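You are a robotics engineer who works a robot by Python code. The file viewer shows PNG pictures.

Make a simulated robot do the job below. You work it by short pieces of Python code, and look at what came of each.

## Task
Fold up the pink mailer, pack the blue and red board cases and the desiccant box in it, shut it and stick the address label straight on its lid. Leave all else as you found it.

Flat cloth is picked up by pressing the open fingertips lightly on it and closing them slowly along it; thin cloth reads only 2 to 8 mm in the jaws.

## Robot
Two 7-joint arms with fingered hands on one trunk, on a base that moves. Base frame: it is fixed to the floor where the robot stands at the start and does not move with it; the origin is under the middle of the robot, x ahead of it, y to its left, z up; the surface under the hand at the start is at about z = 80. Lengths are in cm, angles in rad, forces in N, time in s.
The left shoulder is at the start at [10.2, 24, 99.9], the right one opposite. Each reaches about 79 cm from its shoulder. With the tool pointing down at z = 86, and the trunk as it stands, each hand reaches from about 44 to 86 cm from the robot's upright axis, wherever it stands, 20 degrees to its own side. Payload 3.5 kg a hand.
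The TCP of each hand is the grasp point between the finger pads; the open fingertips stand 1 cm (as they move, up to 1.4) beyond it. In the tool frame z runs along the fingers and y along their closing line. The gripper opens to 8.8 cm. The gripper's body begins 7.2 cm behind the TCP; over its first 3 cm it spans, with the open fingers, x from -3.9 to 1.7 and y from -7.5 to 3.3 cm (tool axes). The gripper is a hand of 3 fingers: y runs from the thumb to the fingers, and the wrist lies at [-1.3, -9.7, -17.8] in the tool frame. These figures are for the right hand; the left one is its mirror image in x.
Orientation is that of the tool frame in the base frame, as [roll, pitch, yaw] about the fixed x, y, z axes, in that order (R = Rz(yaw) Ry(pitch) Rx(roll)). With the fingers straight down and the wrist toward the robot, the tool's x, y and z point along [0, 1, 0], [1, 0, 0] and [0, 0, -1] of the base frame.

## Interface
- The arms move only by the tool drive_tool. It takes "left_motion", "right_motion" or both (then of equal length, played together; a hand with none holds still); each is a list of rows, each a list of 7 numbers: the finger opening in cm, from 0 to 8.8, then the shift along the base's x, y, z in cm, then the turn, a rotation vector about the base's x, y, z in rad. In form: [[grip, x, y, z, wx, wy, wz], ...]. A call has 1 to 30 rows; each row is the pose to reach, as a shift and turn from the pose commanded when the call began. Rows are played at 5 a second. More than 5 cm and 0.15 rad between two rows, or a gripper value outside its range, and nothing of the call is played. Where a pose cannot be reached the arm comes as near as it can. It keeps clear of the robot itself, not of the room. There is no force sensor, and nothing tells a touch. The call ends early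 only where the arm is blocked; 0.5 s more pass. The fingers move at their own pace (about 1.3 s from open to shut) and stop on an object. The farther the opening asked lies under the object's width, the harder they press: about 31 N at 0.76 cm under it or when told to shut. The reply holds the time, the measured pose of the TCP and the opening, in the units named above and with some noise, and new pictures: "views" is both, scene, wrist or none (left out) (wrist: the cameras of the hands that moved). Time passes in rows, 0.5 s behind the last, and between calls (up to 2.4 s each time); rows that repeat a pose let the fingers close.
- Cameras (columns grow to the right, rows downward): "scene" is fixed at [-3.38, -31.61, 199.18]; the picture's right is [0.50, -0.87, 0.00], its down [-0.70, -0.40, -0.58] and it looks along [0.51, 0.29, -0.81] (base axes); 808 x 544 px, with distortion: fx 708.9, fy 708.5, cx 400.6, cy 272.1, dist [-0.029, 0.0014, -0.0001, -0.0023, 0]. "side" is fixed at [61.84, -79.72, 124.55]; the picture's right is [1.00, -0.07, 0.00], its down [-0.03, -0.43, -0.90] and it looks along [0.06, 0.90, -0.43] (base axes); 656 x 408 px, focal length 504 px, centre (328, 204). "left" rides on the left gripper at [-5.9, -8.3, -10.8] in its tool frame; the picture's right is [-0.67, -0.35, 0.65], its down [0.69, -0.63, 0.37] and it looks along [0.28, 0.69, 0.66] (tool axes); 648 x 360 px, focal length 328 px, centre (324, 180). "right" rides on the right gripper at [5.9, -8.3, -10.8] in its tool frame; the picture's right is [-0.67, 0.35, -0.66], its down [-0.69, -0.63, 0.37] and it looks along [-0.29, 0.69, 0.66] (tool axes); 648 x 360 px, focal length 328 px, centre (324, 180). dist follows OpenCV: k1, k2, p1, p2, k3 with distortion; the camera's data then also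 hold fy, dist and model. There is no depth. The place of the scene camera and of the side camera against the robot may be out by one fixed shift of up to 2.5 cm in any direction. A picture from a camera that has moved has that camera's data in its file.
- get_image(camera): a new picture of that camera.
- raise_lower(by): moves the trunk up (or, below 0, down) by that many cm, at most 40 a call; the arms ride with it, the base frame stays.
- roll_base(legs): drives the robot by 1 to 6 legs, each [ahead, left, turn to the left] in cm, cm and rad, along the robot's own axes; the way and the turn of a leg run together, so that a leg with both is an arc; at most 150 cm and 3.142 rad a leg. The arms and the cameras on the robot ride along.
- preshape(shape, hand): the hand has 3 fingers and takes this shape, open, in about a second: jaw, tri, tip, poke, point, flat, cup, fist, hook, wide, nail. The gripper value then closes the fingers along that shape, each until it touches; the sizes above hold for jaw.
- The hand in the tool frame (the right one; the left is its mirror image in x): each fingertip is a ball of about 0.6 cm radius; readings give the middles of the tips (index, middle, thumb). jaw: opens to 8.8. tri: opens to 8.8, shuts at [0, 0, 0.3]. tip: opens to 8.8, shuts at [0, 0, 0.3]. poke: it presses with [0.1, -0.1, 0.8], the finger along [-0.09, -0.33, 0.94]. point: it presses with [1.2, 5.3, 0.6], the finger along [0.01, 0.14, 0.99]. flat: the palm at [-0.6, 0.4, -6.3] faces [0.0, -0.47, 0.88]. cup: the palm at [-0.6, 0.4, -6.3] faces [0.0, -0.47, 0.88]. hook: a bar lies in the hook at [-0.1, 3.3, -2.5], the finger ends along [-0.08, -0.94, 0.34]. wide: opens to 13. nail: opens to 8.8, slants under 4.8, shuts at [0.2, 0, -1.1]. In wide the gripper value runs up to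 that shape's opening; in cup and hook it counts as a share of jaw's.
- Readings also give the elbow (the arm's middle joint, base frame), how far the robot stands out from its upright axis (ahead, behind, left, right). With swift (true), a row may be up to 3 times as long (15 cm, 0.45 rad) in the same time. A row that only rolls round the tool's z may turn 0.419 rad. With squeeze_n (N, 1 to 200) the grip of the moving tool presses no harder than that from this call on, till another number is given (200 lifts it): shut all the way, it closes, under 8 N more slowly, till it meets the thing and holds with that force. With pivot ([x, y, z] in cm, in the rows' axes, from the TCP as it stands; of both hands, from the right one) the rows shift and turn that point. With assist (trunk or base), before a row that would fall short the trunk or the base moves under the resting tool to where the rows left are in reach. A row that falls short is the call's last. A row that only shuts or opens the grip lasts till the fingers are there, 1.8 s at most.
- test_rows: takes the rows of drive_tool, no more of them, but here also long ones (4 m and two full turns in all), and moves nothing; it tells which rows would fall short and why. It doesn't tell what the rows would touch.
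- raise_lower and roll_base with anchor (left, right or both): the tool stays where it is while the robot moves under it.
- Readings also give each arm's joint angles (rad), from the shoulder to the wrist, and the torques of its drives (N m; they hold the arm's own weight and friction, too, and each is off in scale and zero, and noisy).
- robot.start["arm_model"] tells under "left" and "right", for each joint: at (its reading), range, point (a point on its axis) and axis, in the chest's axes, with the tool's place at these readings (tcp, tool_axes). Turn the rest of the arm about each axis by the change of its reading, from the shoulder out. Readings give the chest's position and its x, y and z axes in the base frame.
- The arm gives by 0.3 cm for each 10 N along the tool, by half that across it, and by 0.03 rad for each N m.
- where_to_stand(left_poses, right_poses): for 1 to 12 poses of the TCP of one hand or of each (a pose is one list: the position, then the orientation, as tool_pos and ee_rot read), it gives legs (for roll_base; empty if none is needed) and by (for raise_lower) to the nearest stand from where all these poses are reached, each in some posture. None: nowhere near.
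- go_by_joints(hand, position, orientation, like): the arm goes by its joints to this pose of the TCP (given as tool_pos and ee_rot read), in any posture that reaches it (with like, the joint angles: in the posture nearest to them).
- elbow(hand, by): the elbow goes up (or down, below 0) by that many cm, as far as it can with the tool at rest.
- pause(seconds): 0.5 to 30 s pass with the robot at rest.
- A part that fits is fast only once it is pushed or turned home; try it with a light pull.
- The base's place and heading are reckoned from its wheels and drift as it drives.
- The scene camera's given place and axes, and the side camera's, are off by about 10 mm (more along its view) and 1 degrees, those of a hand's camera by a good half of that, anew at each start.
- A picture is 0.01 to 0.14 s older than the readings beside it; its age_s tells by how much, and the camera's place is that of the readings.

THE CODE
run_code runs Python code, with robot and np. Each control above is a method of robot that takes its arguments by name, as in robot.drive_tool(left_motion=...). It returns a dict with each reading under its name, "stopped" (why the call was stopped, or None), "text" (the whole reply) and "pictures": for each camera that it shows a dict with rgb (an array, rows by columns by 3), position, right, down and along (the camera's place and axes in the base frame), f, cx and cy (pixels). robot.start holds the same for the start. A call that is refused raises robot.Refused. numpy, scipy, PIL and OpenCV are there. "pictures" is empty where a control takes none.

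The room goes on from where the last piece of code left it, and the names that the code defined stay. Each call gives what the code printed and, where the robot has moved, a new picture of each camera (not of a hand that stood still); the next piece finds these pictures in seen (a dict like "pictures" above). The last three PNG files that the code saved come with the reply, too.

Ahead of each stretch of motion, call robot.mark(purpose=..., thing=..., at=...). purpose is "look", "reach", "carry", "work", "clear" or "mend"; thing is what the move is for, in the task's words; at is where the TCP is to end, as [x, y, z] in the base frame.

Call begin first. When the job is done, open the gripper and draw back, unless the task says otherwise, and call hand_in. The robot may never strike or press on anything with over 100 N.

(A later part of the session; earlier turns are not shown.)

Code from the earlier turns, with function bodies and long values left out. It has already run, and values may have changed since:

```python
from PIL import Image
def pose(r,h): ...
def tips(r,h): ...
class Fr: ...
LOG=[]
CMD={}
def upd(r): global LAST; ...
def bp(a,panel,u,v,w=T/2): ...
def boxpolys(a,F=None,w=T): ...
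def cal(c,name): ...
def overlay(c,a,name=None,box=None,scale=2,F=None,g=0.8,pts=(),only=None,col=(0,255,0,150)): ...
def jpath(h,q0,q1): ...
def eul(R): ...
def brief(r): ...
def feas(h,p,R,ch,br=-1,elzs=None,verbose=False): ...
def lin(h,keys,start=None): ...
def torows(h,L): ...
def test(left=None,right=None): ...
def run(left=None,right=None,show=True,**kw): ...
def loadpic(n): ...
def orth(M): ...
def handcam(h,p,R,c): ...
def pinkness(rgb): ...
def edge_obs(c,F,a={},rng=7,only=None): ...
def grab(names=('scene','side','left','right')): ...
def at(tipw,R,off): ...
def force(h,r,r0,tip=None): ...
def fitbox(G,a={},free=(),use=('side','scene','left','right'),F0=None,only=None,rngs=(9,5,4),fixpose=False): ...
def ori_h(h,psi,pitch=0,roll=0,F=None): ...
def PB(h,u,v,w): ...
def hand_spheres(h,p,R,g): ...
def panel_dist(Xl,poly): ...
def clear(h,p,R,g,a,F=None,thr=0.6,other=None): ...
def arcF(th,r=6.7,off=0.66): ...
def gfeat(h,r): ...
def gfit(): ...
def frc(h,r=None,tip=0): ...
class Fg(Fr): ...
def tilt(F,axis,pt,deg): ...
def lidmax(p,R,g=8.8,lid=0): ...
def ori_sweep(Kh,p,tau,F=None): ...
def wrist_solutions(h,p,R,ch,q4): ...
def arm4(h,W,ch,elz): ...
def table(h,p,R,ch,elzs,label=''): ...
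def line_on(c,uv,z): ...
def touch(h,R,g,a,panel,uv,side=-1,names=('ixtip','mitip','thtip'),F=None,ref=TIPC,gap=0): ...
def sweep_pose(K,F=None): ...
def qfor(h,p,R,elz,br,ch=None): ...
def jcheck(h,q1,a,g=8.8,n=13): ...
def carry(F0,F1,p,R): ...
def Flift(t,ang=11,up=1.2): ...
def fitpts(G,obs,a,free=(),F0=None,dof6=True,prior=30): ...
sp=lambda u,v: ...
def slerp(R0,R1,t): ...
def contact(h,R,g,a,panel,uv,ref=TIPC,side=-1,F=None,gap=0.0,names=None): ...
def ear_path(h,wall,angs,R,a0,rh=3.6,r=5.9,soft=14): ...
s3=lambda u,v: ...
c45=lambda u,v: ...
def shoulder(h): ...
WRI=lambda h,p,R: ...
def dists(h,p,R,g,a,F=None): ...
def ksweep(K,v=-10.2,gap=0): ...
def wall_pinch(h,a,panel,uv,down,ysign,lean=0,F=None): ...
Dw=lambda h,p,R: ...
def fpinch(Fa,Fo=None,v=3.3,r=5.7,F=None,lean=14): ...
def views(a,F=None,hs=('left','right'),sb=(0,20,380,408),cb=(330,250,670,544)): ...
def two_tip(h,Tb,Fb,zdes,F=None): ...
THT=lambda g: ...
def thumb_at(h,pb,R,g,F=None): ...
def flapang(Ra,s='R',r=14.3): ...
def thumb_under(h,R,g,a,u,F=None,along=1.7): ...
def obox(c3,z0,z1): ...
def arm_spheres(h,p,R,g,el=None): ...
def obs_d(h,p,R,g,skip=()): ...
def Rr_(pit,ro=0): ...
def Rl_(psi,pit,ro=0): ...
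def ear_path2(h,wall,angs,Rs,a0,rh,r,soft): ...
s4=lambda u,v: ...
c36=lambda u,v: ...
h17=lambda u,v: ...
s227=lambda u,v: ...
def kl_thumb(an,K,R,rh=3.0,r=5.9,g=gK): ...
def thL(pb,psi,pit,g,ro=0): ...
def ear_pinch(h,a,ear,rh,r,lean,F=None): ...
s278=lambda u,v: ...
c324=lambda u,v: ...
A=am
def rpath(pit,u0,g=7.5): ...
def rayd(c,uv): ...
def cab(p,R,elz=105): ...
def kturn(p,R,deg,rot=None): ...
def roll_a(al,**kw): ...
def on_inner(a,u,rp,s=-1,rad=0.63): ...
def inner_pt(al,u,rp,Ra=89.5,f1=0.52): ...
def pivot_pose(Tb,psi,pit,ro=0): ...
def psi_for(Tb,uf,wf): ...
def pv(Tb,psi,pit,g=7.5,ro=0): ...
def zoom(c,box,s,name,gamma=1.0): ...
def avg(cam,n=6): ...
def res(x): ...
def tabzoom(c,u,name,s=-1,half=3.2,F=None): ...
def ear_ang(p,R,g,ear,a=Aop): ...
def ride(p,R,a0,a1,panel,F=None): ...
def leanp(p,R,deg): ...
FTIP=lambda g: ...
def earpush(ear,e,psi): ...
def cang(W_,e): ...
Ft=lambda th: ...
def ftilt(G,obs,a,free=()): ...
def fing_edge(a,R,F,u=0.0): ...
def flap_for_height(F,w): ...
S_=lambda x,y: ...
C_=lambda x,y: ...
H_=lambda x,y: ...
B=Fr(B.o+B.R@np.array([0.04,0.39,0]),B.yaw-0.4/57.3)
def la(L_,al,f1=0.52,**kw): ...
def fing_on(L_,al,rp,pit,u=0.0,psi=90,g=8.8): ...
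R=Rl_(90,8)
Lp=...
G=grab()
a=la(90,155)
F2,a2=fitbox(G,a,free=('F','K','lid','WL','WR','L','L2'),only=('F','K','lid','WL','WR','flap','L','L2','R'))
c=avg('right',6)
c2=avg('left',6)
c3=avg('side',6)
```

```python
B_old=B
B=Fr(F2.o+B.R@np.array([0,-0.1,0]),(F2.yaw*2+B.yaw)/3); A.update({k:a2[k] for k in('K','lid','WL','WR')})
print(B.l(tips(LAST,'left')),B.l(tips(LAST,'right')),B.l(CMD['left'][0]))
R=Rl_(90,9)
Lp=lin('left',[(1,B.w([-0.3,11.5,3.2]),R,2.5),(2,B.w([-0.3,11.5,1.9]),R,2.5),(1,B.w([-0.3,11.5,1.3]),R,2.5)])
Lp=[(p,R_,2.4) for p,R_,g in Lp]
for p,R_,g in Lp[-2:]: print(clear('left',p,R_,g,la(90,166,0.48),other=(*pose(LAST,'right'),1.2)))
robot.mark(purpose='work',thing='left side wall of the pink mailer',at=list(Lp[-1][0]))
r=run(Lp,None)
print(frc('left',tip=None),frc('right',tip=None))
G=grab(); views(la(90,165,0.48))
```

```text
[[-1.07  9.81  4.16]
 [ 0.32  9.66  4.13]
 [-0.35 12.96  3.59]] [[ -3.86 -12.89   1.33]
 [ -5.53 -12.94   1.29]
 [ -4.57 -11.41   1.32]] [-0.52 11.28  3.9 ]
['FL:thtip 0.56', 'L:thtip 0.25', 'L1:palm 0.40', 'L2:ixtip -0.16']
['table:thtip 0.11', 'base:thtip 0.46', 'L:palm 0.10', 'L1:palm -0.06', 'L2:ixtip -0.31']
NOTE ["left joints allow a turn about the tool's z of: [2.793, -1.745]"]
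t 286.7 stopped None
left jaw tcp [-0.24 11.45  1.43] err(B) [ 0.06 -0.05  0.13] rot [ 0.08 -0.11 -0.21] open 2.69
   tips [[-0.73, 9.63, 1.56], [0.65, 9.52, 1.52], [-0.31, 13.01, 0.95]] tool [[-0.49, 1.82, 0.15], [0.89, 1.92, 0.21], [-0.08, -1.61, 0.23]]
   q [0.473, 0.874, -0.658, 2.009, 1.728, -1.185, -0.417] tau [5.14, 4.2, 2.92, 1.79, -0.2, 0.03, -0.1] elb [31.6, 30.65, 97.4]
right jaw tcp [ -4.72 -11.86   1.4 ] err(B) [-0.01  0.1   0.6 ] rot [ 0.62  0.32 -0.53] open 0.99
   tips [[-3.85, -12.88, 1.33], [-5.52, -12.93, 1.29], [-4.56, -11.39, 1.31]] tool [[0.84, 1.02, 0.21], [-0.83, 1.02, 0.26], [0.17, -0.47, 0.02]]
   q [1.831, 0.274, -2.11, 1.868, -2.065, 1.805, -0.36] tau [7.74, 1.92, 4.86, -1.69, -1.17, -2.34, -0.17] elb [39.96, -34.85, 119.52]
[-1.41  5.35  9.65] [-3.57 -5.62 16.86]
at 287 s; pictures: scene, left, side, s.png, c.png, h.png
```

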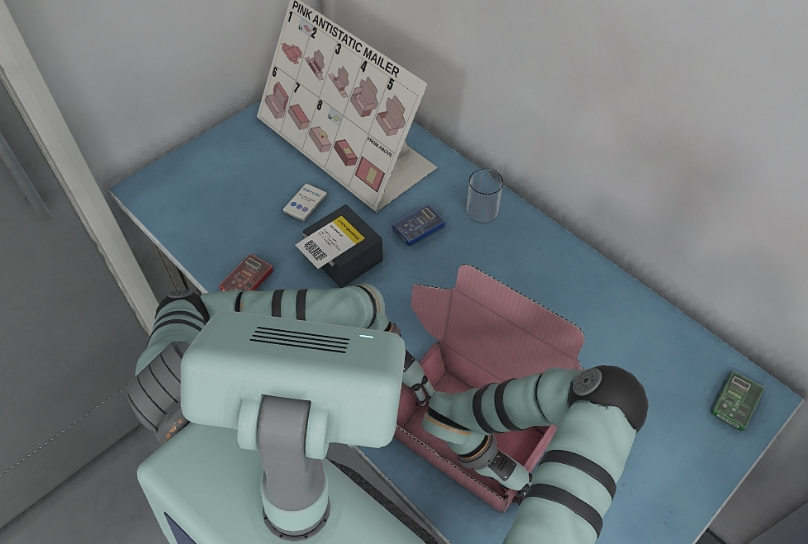

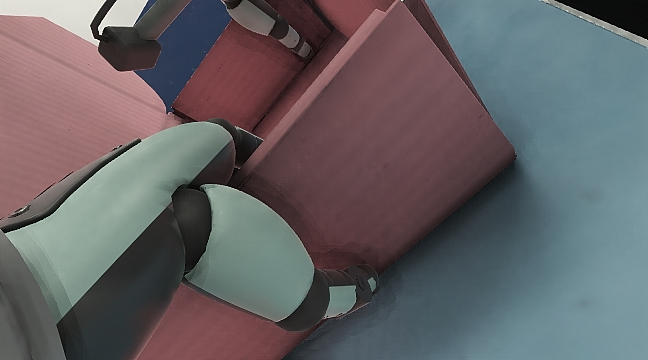

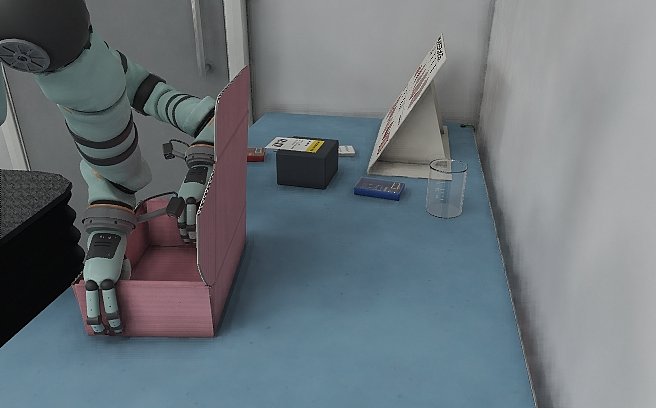

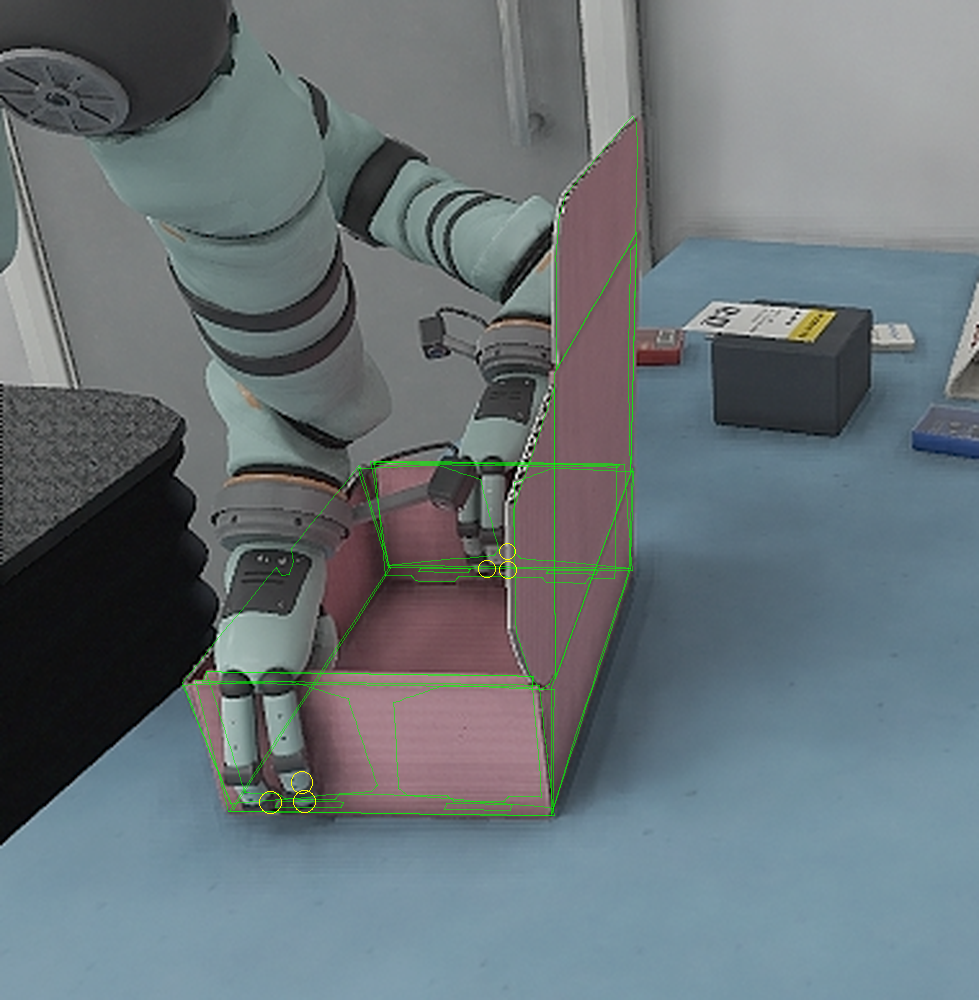

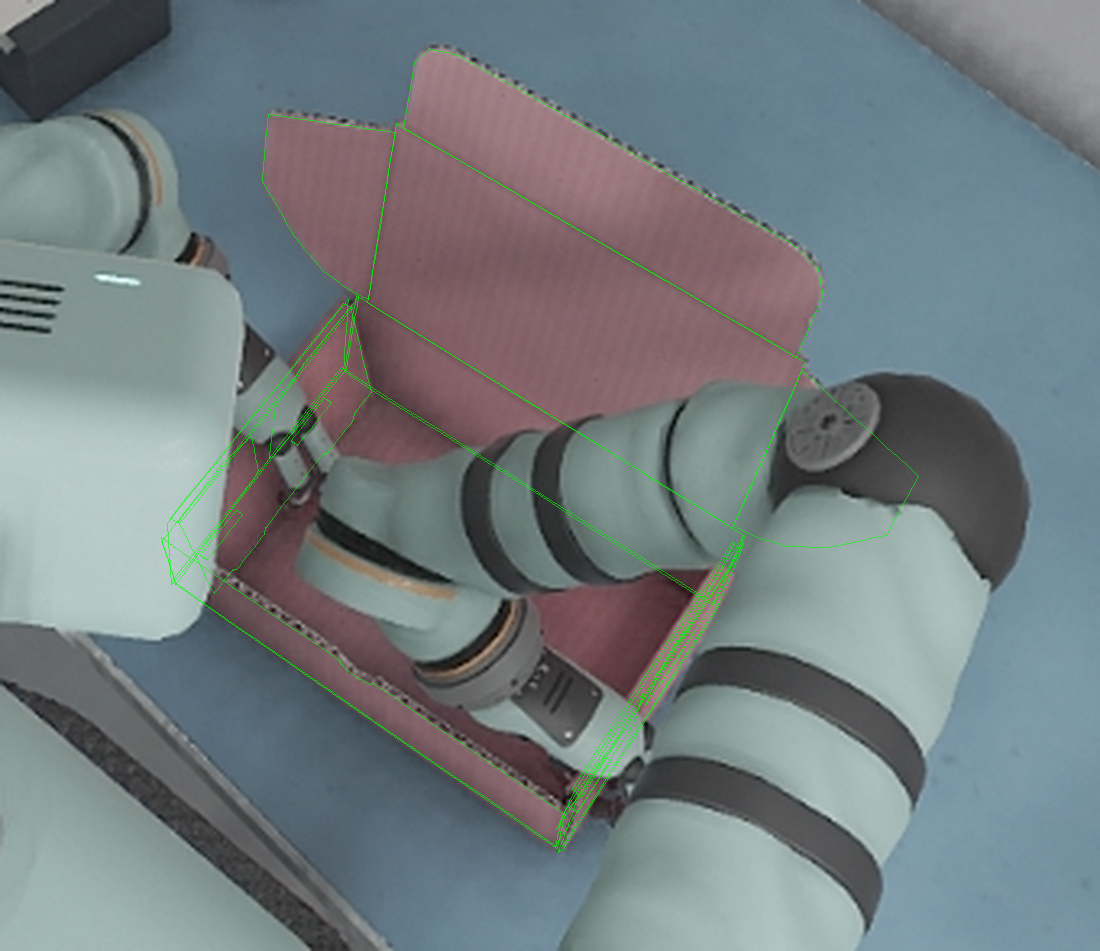

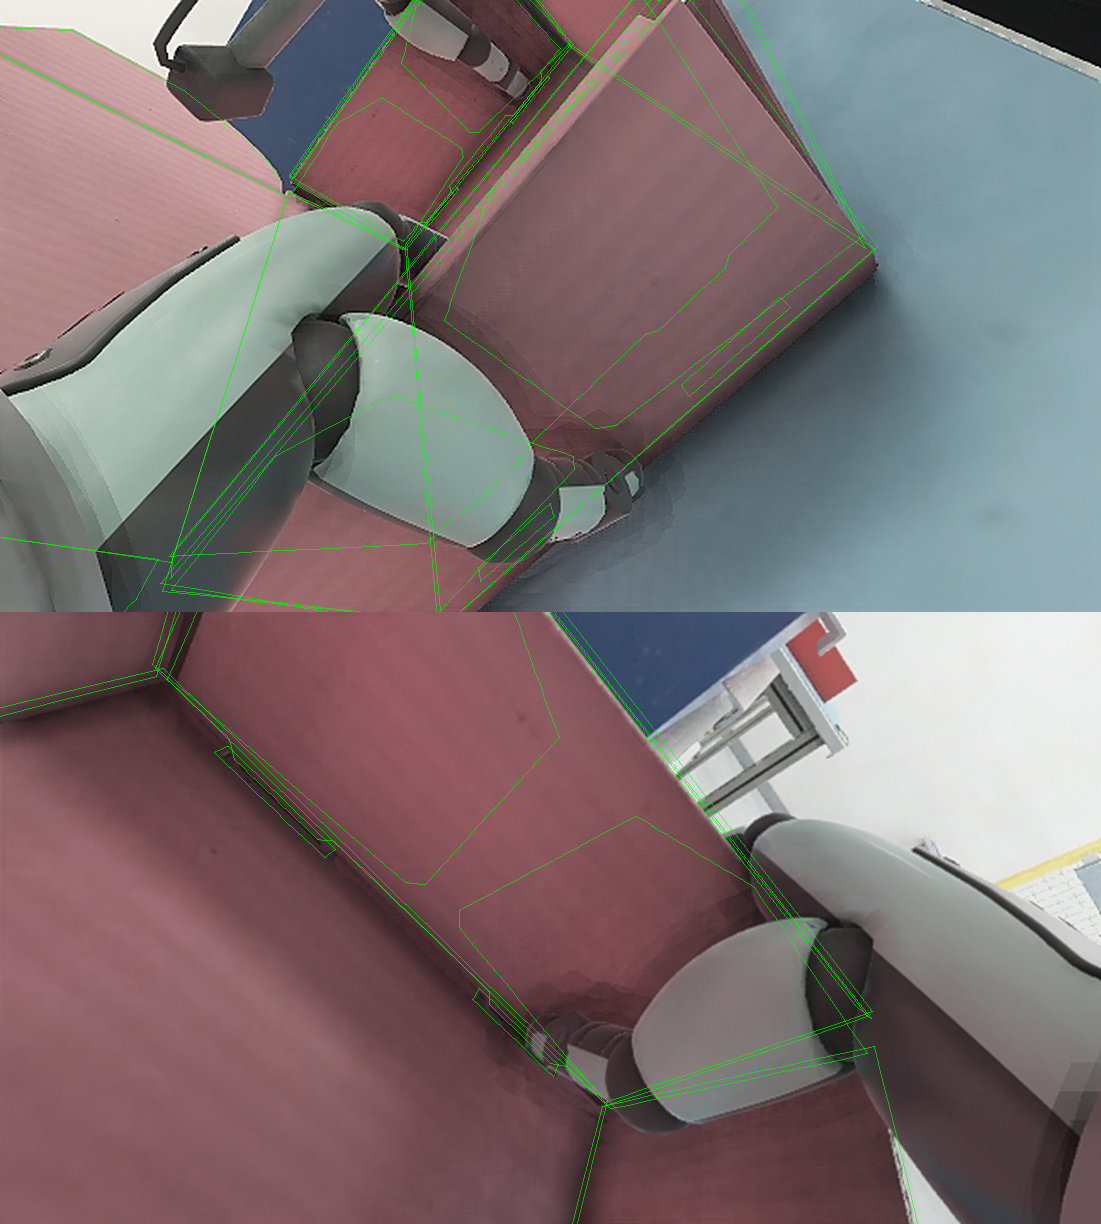

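```python
R=Rl_(90,9)
Lp=lin('left',[(1,B.w([-0.3,11.5,1.25]),R,0),(1,B.w([-0.3,11.7,1.15]),R,0),(1,B.w([-0.3,11.9,1.05]),R,0),(1,B.w([-0.3,12.0,0.9]),R,0),(1,B.w([-0.3,12.0,0.7]),R,0)])
robot.mark(purpose='work',thing='left inner wall of the pink mailer',at=list(Lp[-1][0]))
r=run(Lp,None)
print(frc('left',tip=None),frc('right',tip=None))
G=grab(); views(la(90,178,0.48))
c3=avg('side',6); zoom(c3,(120,185,220,265),10,'t3.png',0.6)
```

```text
NOTE ["left joints allow a turn about the tool's z of: [2.793, -1.745]"]
t 288.2 stopped None
left jaw tcp [-0.26 11.92  1.35] err(B) [ 0.04 -0.08  0.65] rot [ 1.17 -0.11  0.48] open 1.56
   tips [[-1.07, 10.99, 1.41], [0.61, 10.91, 1.48], [-0.35, 13.09, 1.15]] tool [[-0.82, 0.93, 0.07], [0.86, 1.03, 0.01], [-0.08, -1.18, 0.04]]
   q [0.468, 0.885, -0.66, 2.011, 1.714, -1.185, -0.405] tau [1.29, 6.79, -0.19, -0.83, -0.66, -1.16, -0.36] elb [31.5, 30.86, 97.98]
right jaw tcp [ -4.73 -11.86   1.4 ] err(B) [-0.02  0.1   0.6 ] rot [ 0.74  0.21 -0.59] open 1.0
   tips [[-3.86, -12.88, 1.33], [-5.53, -12.93, 1.29], [-4.57, -11.4, 1.31]] tool [[0.84, 1.02, 0.21], [-0.83, 1.02, 0.26], [0.17, -0.47, 0.02]]
   q [1.833, 0.271, -2.11, 1.864, -2.065, 1.806, -0.361] tau [6.51, 2.05, 3.47, -1.78, -0.95, -1.97, -0.18] elb [39.97, -34.69, 119.55]
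[ 0.13  2.85 18.48] [-3.14 -2.21 18.48]
at 288 s; pictures: scene, left, side, c.png, h.png, t3.png
```

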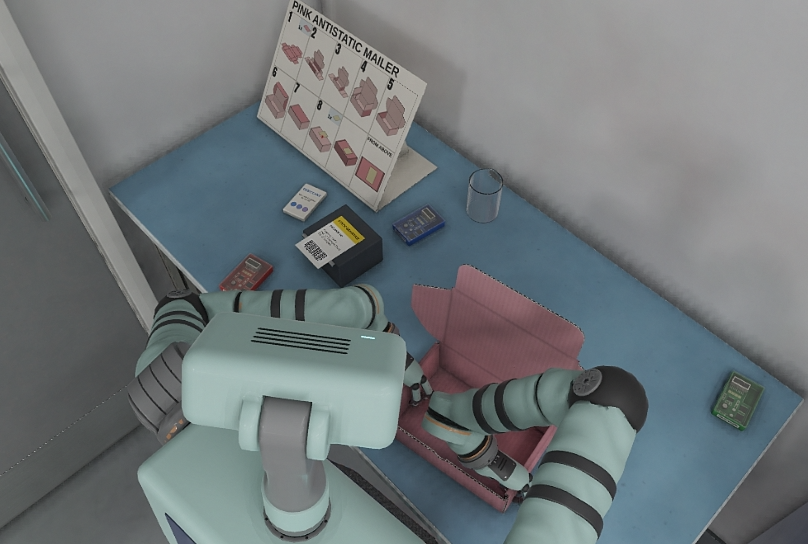

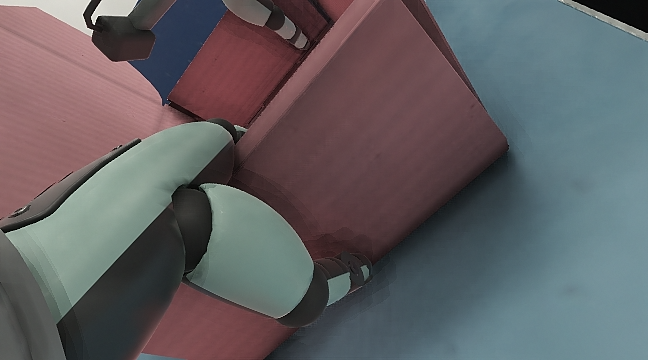

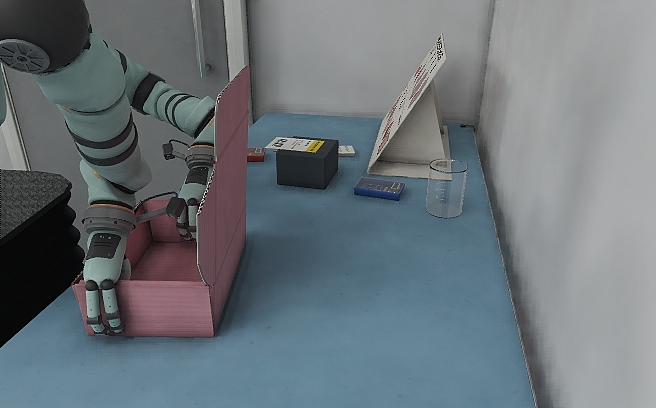

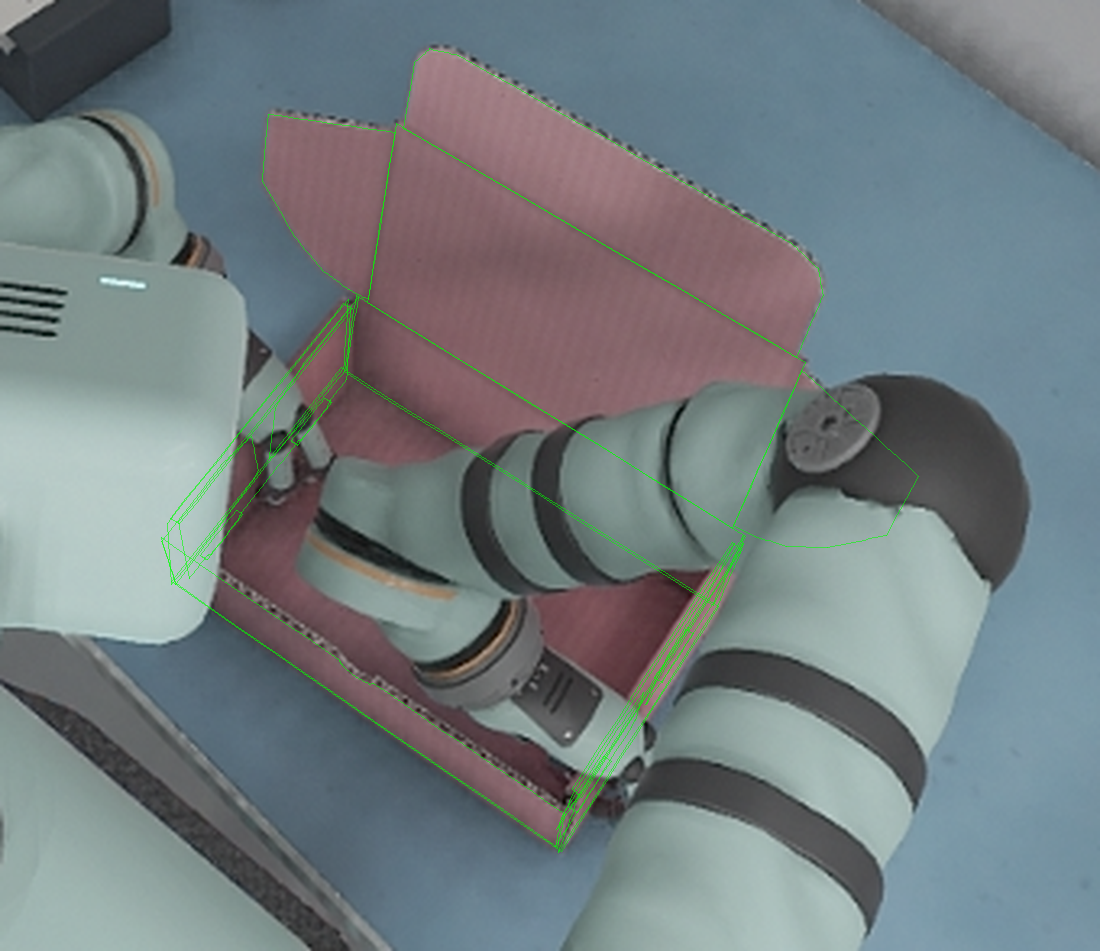

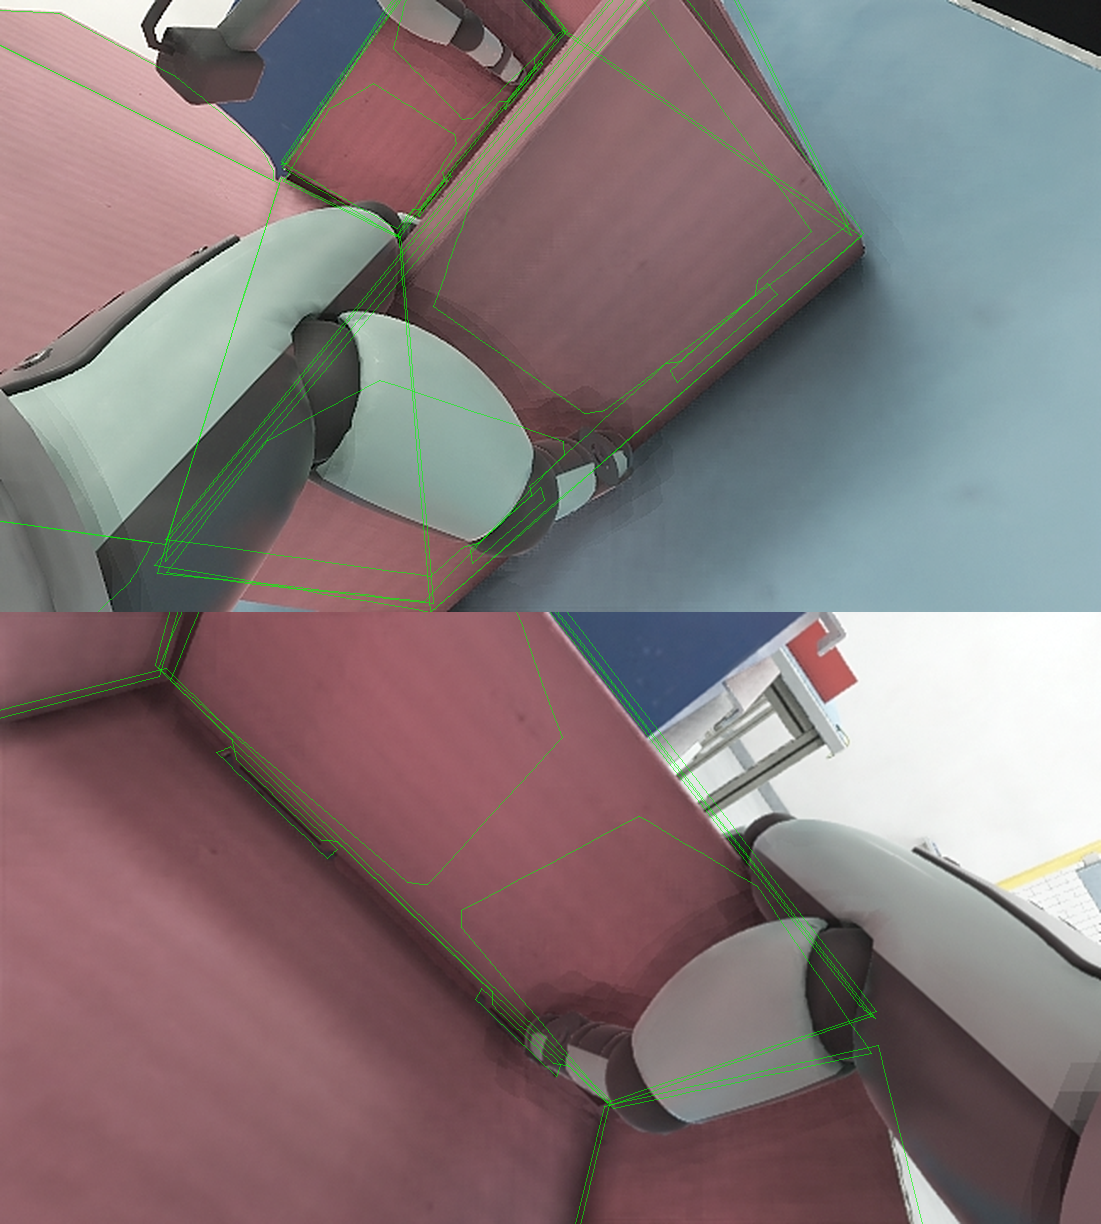

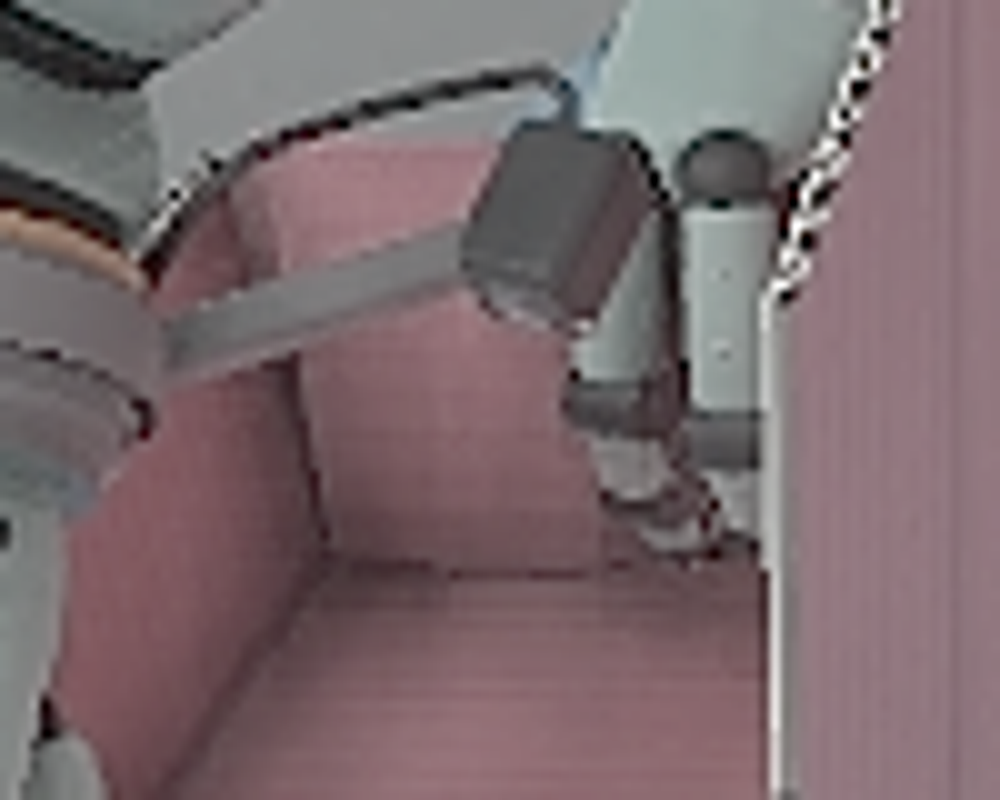

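```python
R=Rl_(90,9)
Lp=lin('left',[(1,B.w([-0.3,12.25,0.45]),R,0),(1,B.w([-0.3,12.35,0.15]),R,0)])
robot.mark(purpose='work',thing='left inner wall of the pink mailer',at=list(Lp[-1][0]))
r=run(Lp,None)
print(frc('left',tip=None),frc('right',tip=None))
G=grab()
c3=avg('side',6); zoom(c3,(120,185,220,265),10,'t3.png',0.6)
c3=avg('left',4); zoom(c3,(120,0,520,360),3,'t2.png',0.7)
c3=avg('scene',6); zoom(c3,(385,320,475,430),9,'t1.png',0.7)
```

```text
NOTE ["left joints allow a turn about the tool's z of: [2.793, -1.745]"]
t 288.8 stopped None
left jaw tcp [-0.26 12.06  1.27] err(B) [ 0.04 -0.29  1.12] rot [1.92 0.35 0.36] open 1.61
   tips [[-0.57, 11.19, 1.4], [0.49, 10.98, 1.37], [-0.15, 13.03, 1.06]] tool [[-0.31, 0.88, -0.02], [0.75, 1.09, 0.03], [0.12, -0.98, 0.09]]
   q [0.476, 0.888, -0.667, 2.004, 1.724, -1.194, -0.403] tau [-1.81, 10.19, -1.95, -5.37, -2.45, -2.79, -0.69] elb [31.45, 30.98, 97.9]
right jaw tcp [ -4.65 -11.6    1.47] err(B) [0.06 0.36 0.67] rot [ 0.62  0.15 -0.42] open 0.94
   tips [[-3.78, -12.62, 1.41], [-5.45, -12.54, 1.32], [-4.5, -11.04, 1.37]] tool [[0.84, 1.02, 0.21], [-0.82, 0.88, 0.28], [0.17, -0.57, 0.02]]
   q [1.833, 0.265, -2.11, 1.857, -2.063, 1.806, -0.367] tau [6.14, 2.3, 1.35, -0.51, 0.13, -0.93, -0.2] elb [40.18, -34.7, 119.52]
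[-3.12 -2.5  29.96] [ 0.67  2.96 16.56]
at 289 s; pictures: scene, side, t3.png, t2.png, t1.png
```

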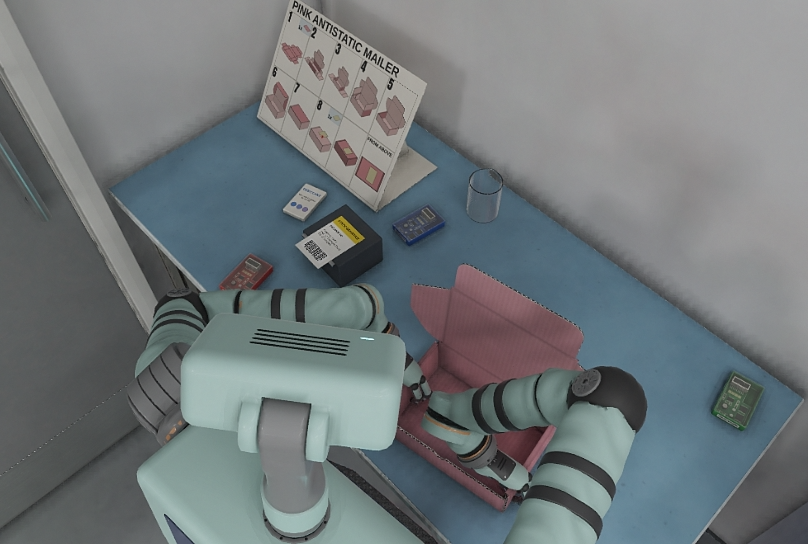

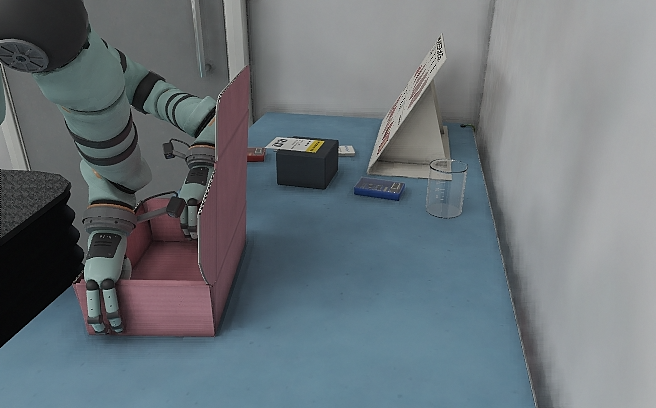

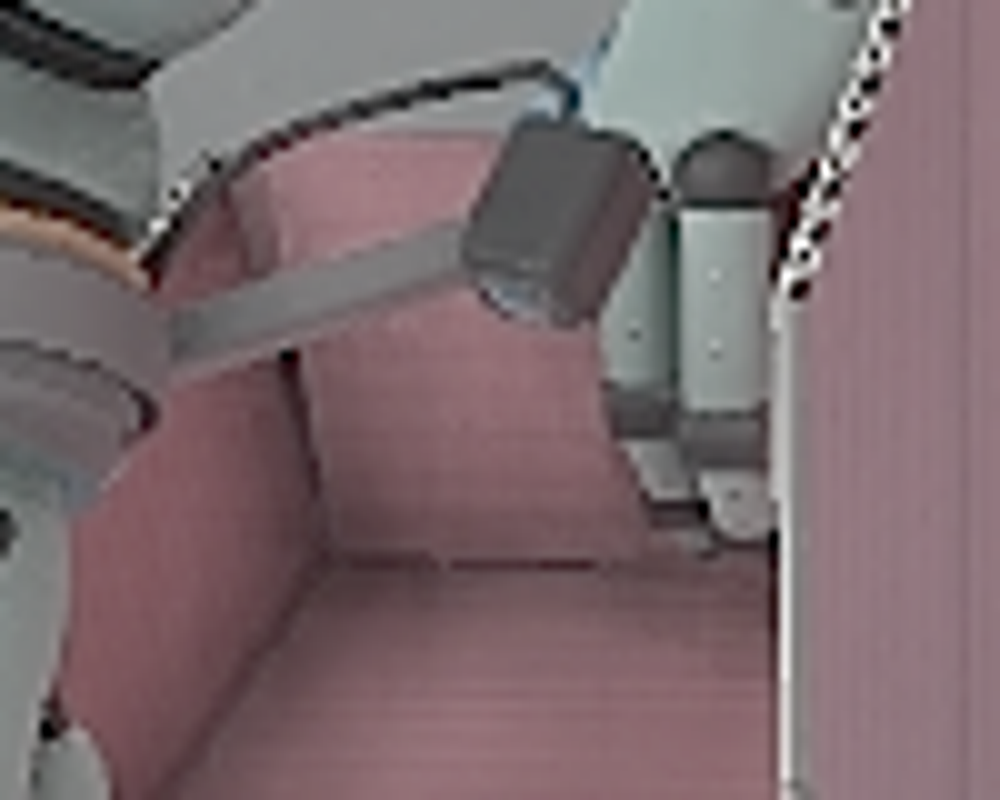

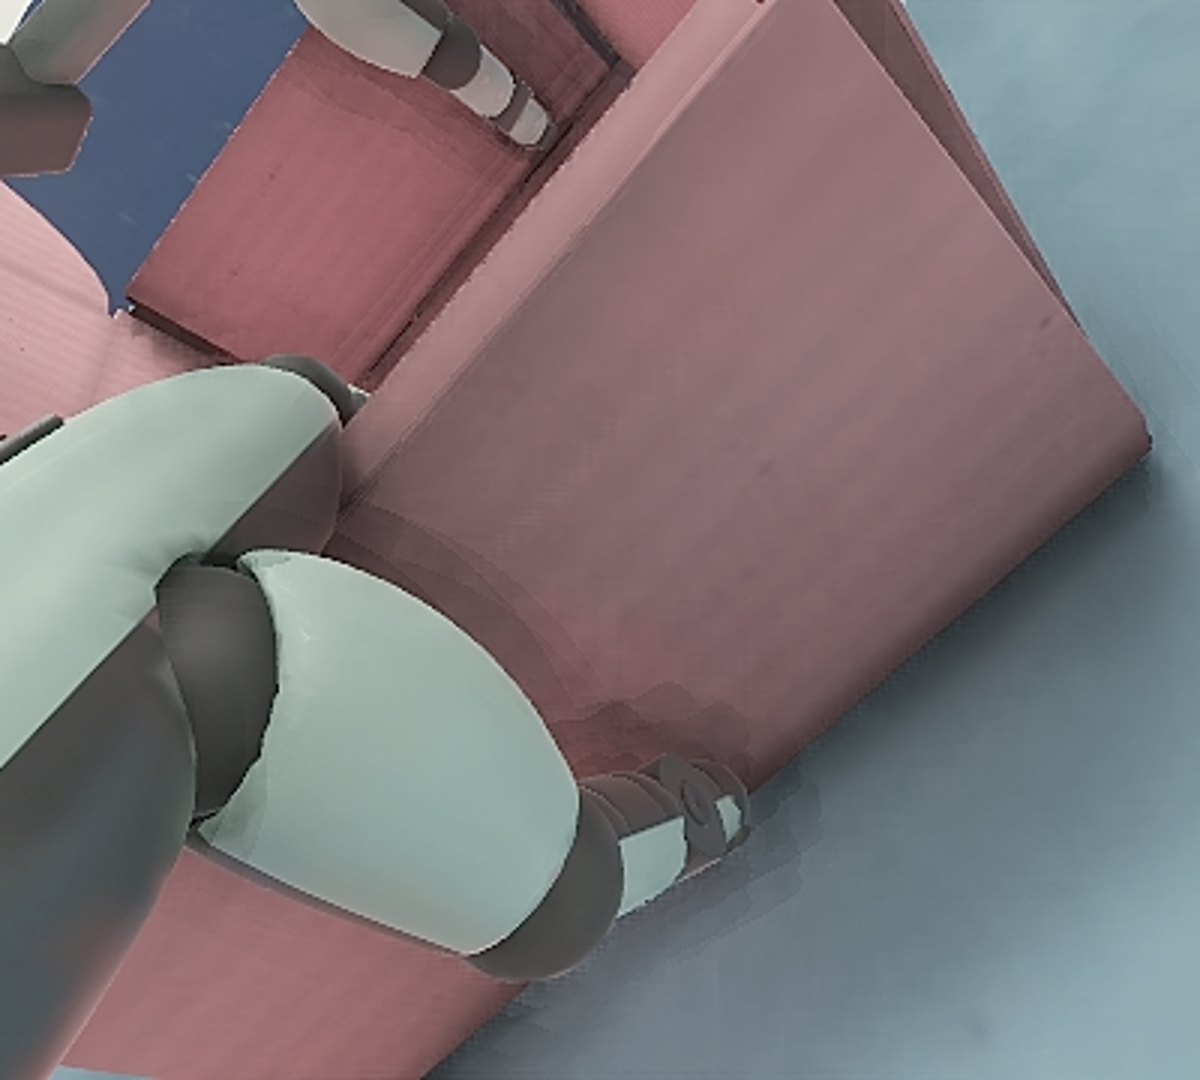

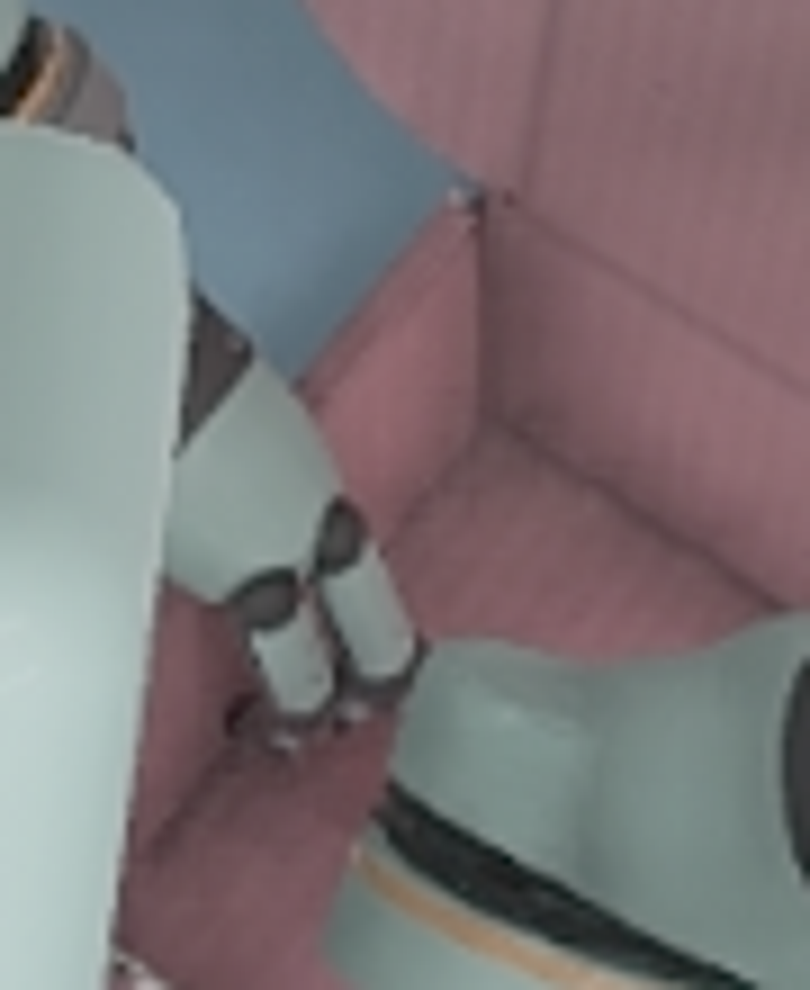

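```python
print(LAST['text']); print([k for k in LAST.keys()])
print([l['text'] for l in LOG if 'click' in l['text'].lower()][:2])
a=la(90,178,0.5); a['R1']=85; a['R2']=95
F2,a2=fitbox(G,a,free=('F','K','lid','L'),only=('F','K','lid','flap','L','R','base','L2','R2','L1','R1'))
c=avg('right',6); tabzoom(c,4.25,'t1.png')
zoom(c,(0,0,648,360),2,'t2.png',0.7)
```

```text
time_s: 288.8
left_tool_pos: [45.29, -4.7, 81.38]
left_ee_rot: [3.018, 0.006, -0.088]
left_opening: 1.61
left_shape: jaw
left_fingertips: [[-0.31, 0.88, -0.02], [0.75, 1.09, 0.03], [0.12, -0.98, 0.09]]
left_joint angles: [0.476, 0.888, -0.667, 2.004, 1.724, -1.194, -0.403]
left_joint torques: [-1.81, 10.19, -1.95, -5.37, -2.45, -2.79, -0.69]
left_elbow: [31.45, 30.98, 97.9]
right_tool_pos: [38.69, -27.85, 81.58]
right_ee_rot: [2.999, 0.004, -0.065]
right_opening: 0.94
right_shape: jaw
right_fingertips: [[0.84, 1.02, 0.21], [-0.82, 0.88, 0.28], [0.17, -0.57, 0.02]]
right_joint angles: [1.833, 0.265, -2.11, 1.857, -2.063, 1.806, -0.367]
right_joint torques: [6.14, 2.3, 1.35, -0.51, 0.13, -0.93, -0.2]
right_elbow: [40.18, -34.7, 119.52]
left joints allow a turn about the tool's z of: [2.793, -1.745]
trunk travel left (down, up): [-24.0, 21.5]
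robot x, y, heading: [7.39, -10.87, -0.168]
stands out: [42.8, 25.9, 52.6, 30.5]
chest position: [7.58, -10.93, 116.31]
chest axes: [[0.9789, -0.1648, -0.1211], [0.1661, 0.9861, 0.0009], [0.1193, -0.021, 0.9926]]
['stopped', 'text', 'time_s', 'left_tool_pos', 'left_ee_rot', 'left_opening', 'left_shape', 'left_fingertips', 'left_joint angles', 'left_joint torques', 'left_elbow', 'right_tool_pos', 'right_ee_rot', 'right_opening', 'right_shape', 'right_fingertips', 'right_joint angles', 'right_joint torques', 'right_elbow', "left joints allow a turn about the tool's z of", 'trunk travel left (down, up)', 'robot x, y, heading', 'stands out', 'chest position', 'chest axes', 'pictures']
[]
n 52 rms 1.91 shift [ 1.13 -0.04  0.54] {'F': 83.0, 'K': 96.1, 'lid': -12.3, 'L': 91.3}
at 289 s; pictures: t1.png, t2.png
```

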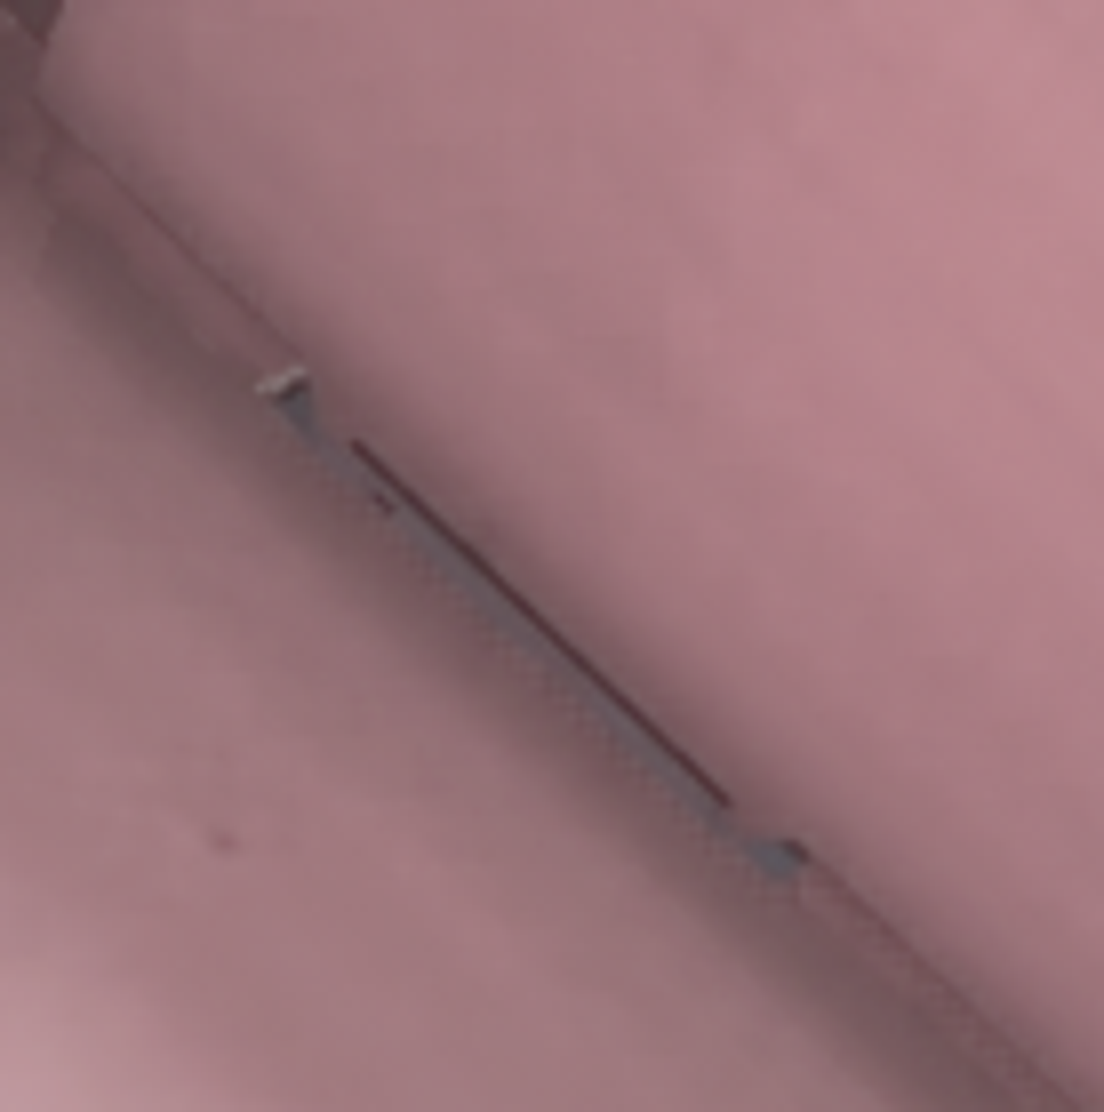

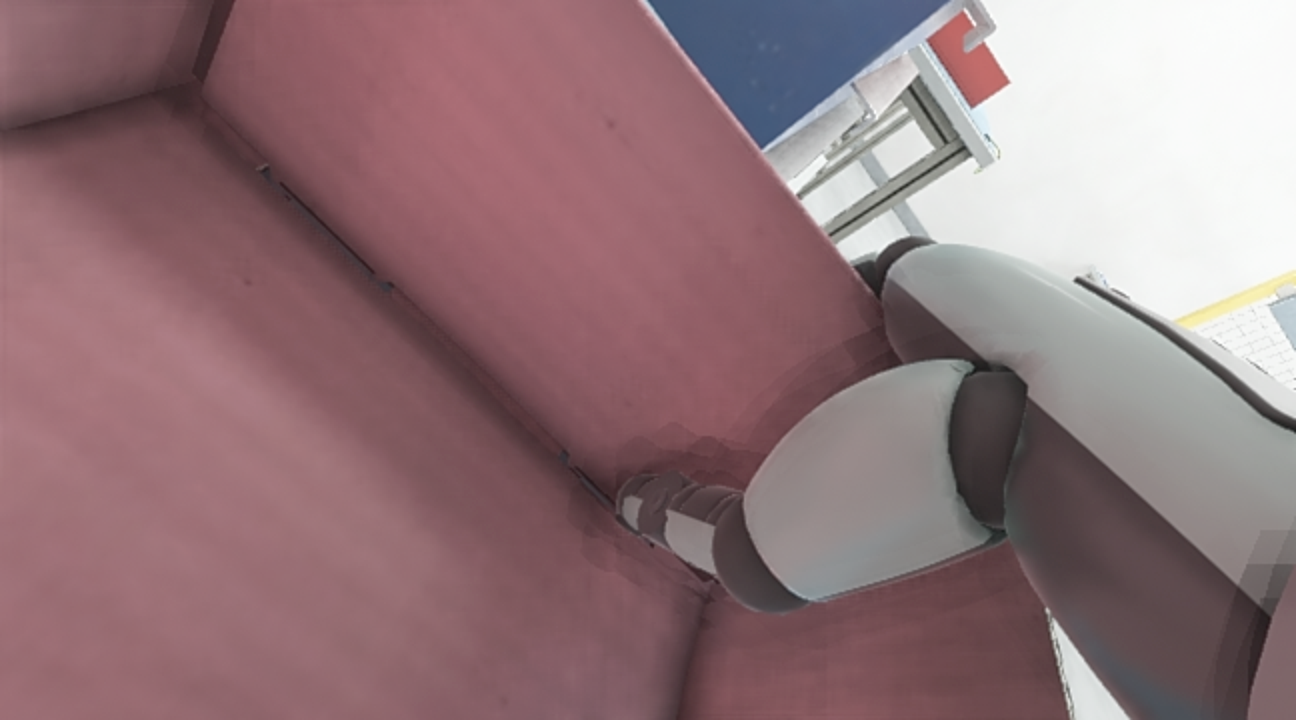

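```python
import os,glob,time
print(os.getcwd())
for f in sorted(glob.glob('*.png'),key=os.path.getmtime)[-25:]: print(f,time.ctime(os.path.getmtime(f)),Image.open(f).size)
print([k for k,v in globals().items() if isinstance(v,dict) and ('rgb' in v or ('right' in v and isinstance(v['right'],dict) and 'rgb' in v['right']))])
print(B.l(c['position']),B.l(G['left']['position']))
```

```text
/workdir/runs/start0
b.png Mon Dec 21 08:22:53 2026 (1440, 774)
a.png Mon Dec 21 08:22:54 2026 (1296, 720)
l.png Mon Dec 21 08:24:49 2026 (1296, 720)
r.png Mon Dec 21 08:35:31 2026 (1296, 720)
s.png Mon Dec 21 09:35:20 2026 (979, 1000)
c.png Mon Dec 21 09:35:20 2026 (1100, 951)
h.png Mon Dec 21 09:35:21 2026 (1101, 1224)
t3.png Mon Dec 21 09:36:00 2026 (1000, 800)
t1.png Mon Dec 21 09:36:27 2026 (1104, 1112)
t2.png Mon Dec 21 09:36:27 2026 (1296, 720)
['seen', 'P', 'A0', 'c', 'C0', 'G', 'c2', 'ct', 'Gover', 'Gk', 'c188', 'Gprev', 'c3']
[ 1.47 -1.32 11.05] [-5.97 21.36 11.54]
at 289 s; pictures: none, as the robot has not moved
```

```python
B=Fr(B.o+B.R@np.array([0,0.26,0]),B.yaw)
R=Rl_(90,9)
Lp=lin('left',[(1,B.w([-0.3,11.8,0.9]),R,2.3),(1,None,R,2.3),(1,None,R,0),(1,B.w([-0.3,11.95,0.9]),R,0),(1,B.w([-0.3,12.0,0.7]),R,0)])
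robot.mark(purpose='work',thing='left inner wall of the pink mailer',at=list(Lp[-1][0]))
r=run(Lp,None)
print(frc('left',tip=None),frc('right',tip=None))
G=grab()
c3=avg('side',6); zoom(c3,(120,185,220,265),10,'t3.png',0.6)
c3=avg('left',4); zoom(c3,(120,0,520,360),3,'t2.png',0.7)
```

```text
NOTE ["left joints allow a turn about the tool's z of: [2.793, -1.745]"]
t 290.2 stopped None
left jaw tcp [-0.35 11.85  1.27] err(B) [-0.05 -0.15  0.57] rot [1.86 0.17 0.07] open 1.02
   tips [[-0.77, 11.16, 1.3], [0.53, 11.1, 1.33], [-0.31, 12.87, 0.93]] tool [[-0.42, 0.68, 0.06], [0.88, 0.75, 0.03], [0.04, -1.06, 0.21]]
   q [0.475, 0.89, -0.665, 2.009, 1.721, -1.192, -0.403] tau [1.28, 7.94, 1.13, -0.67, -0.76, -1.15, -0.28] elb [31.45, 30.98, 97.9]
right jaw tcp [ -4.68 -11.89   1.36] err(B) [0.03 0.33 0.56] rot [ 0.51  0.14 -0.42] open 0.93
   tips [[-3.81, -12.9, 1.3], [-5.48, -12.82, 1.21], [-4.53, -11.32, 1.26]] tool [[0.84, 1.02, 0.21], [-0.82, 0.88, 0.28], [0.17, -0.57, 0.02]]
   q [1.833, 0.265, -2.11, 1.862, -2.065, 1.808, -0.361] tau [6.07, 2.71, 1.71, -0.86, -0.37, -1.09, -0.14] elb [40.03, -34.34, 119.52]
[-0.05 -0.02 15.19] [-1.49  2.58 16.95]
at 290 s; pictures: scene, left, side, t3.png, t2.png
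```

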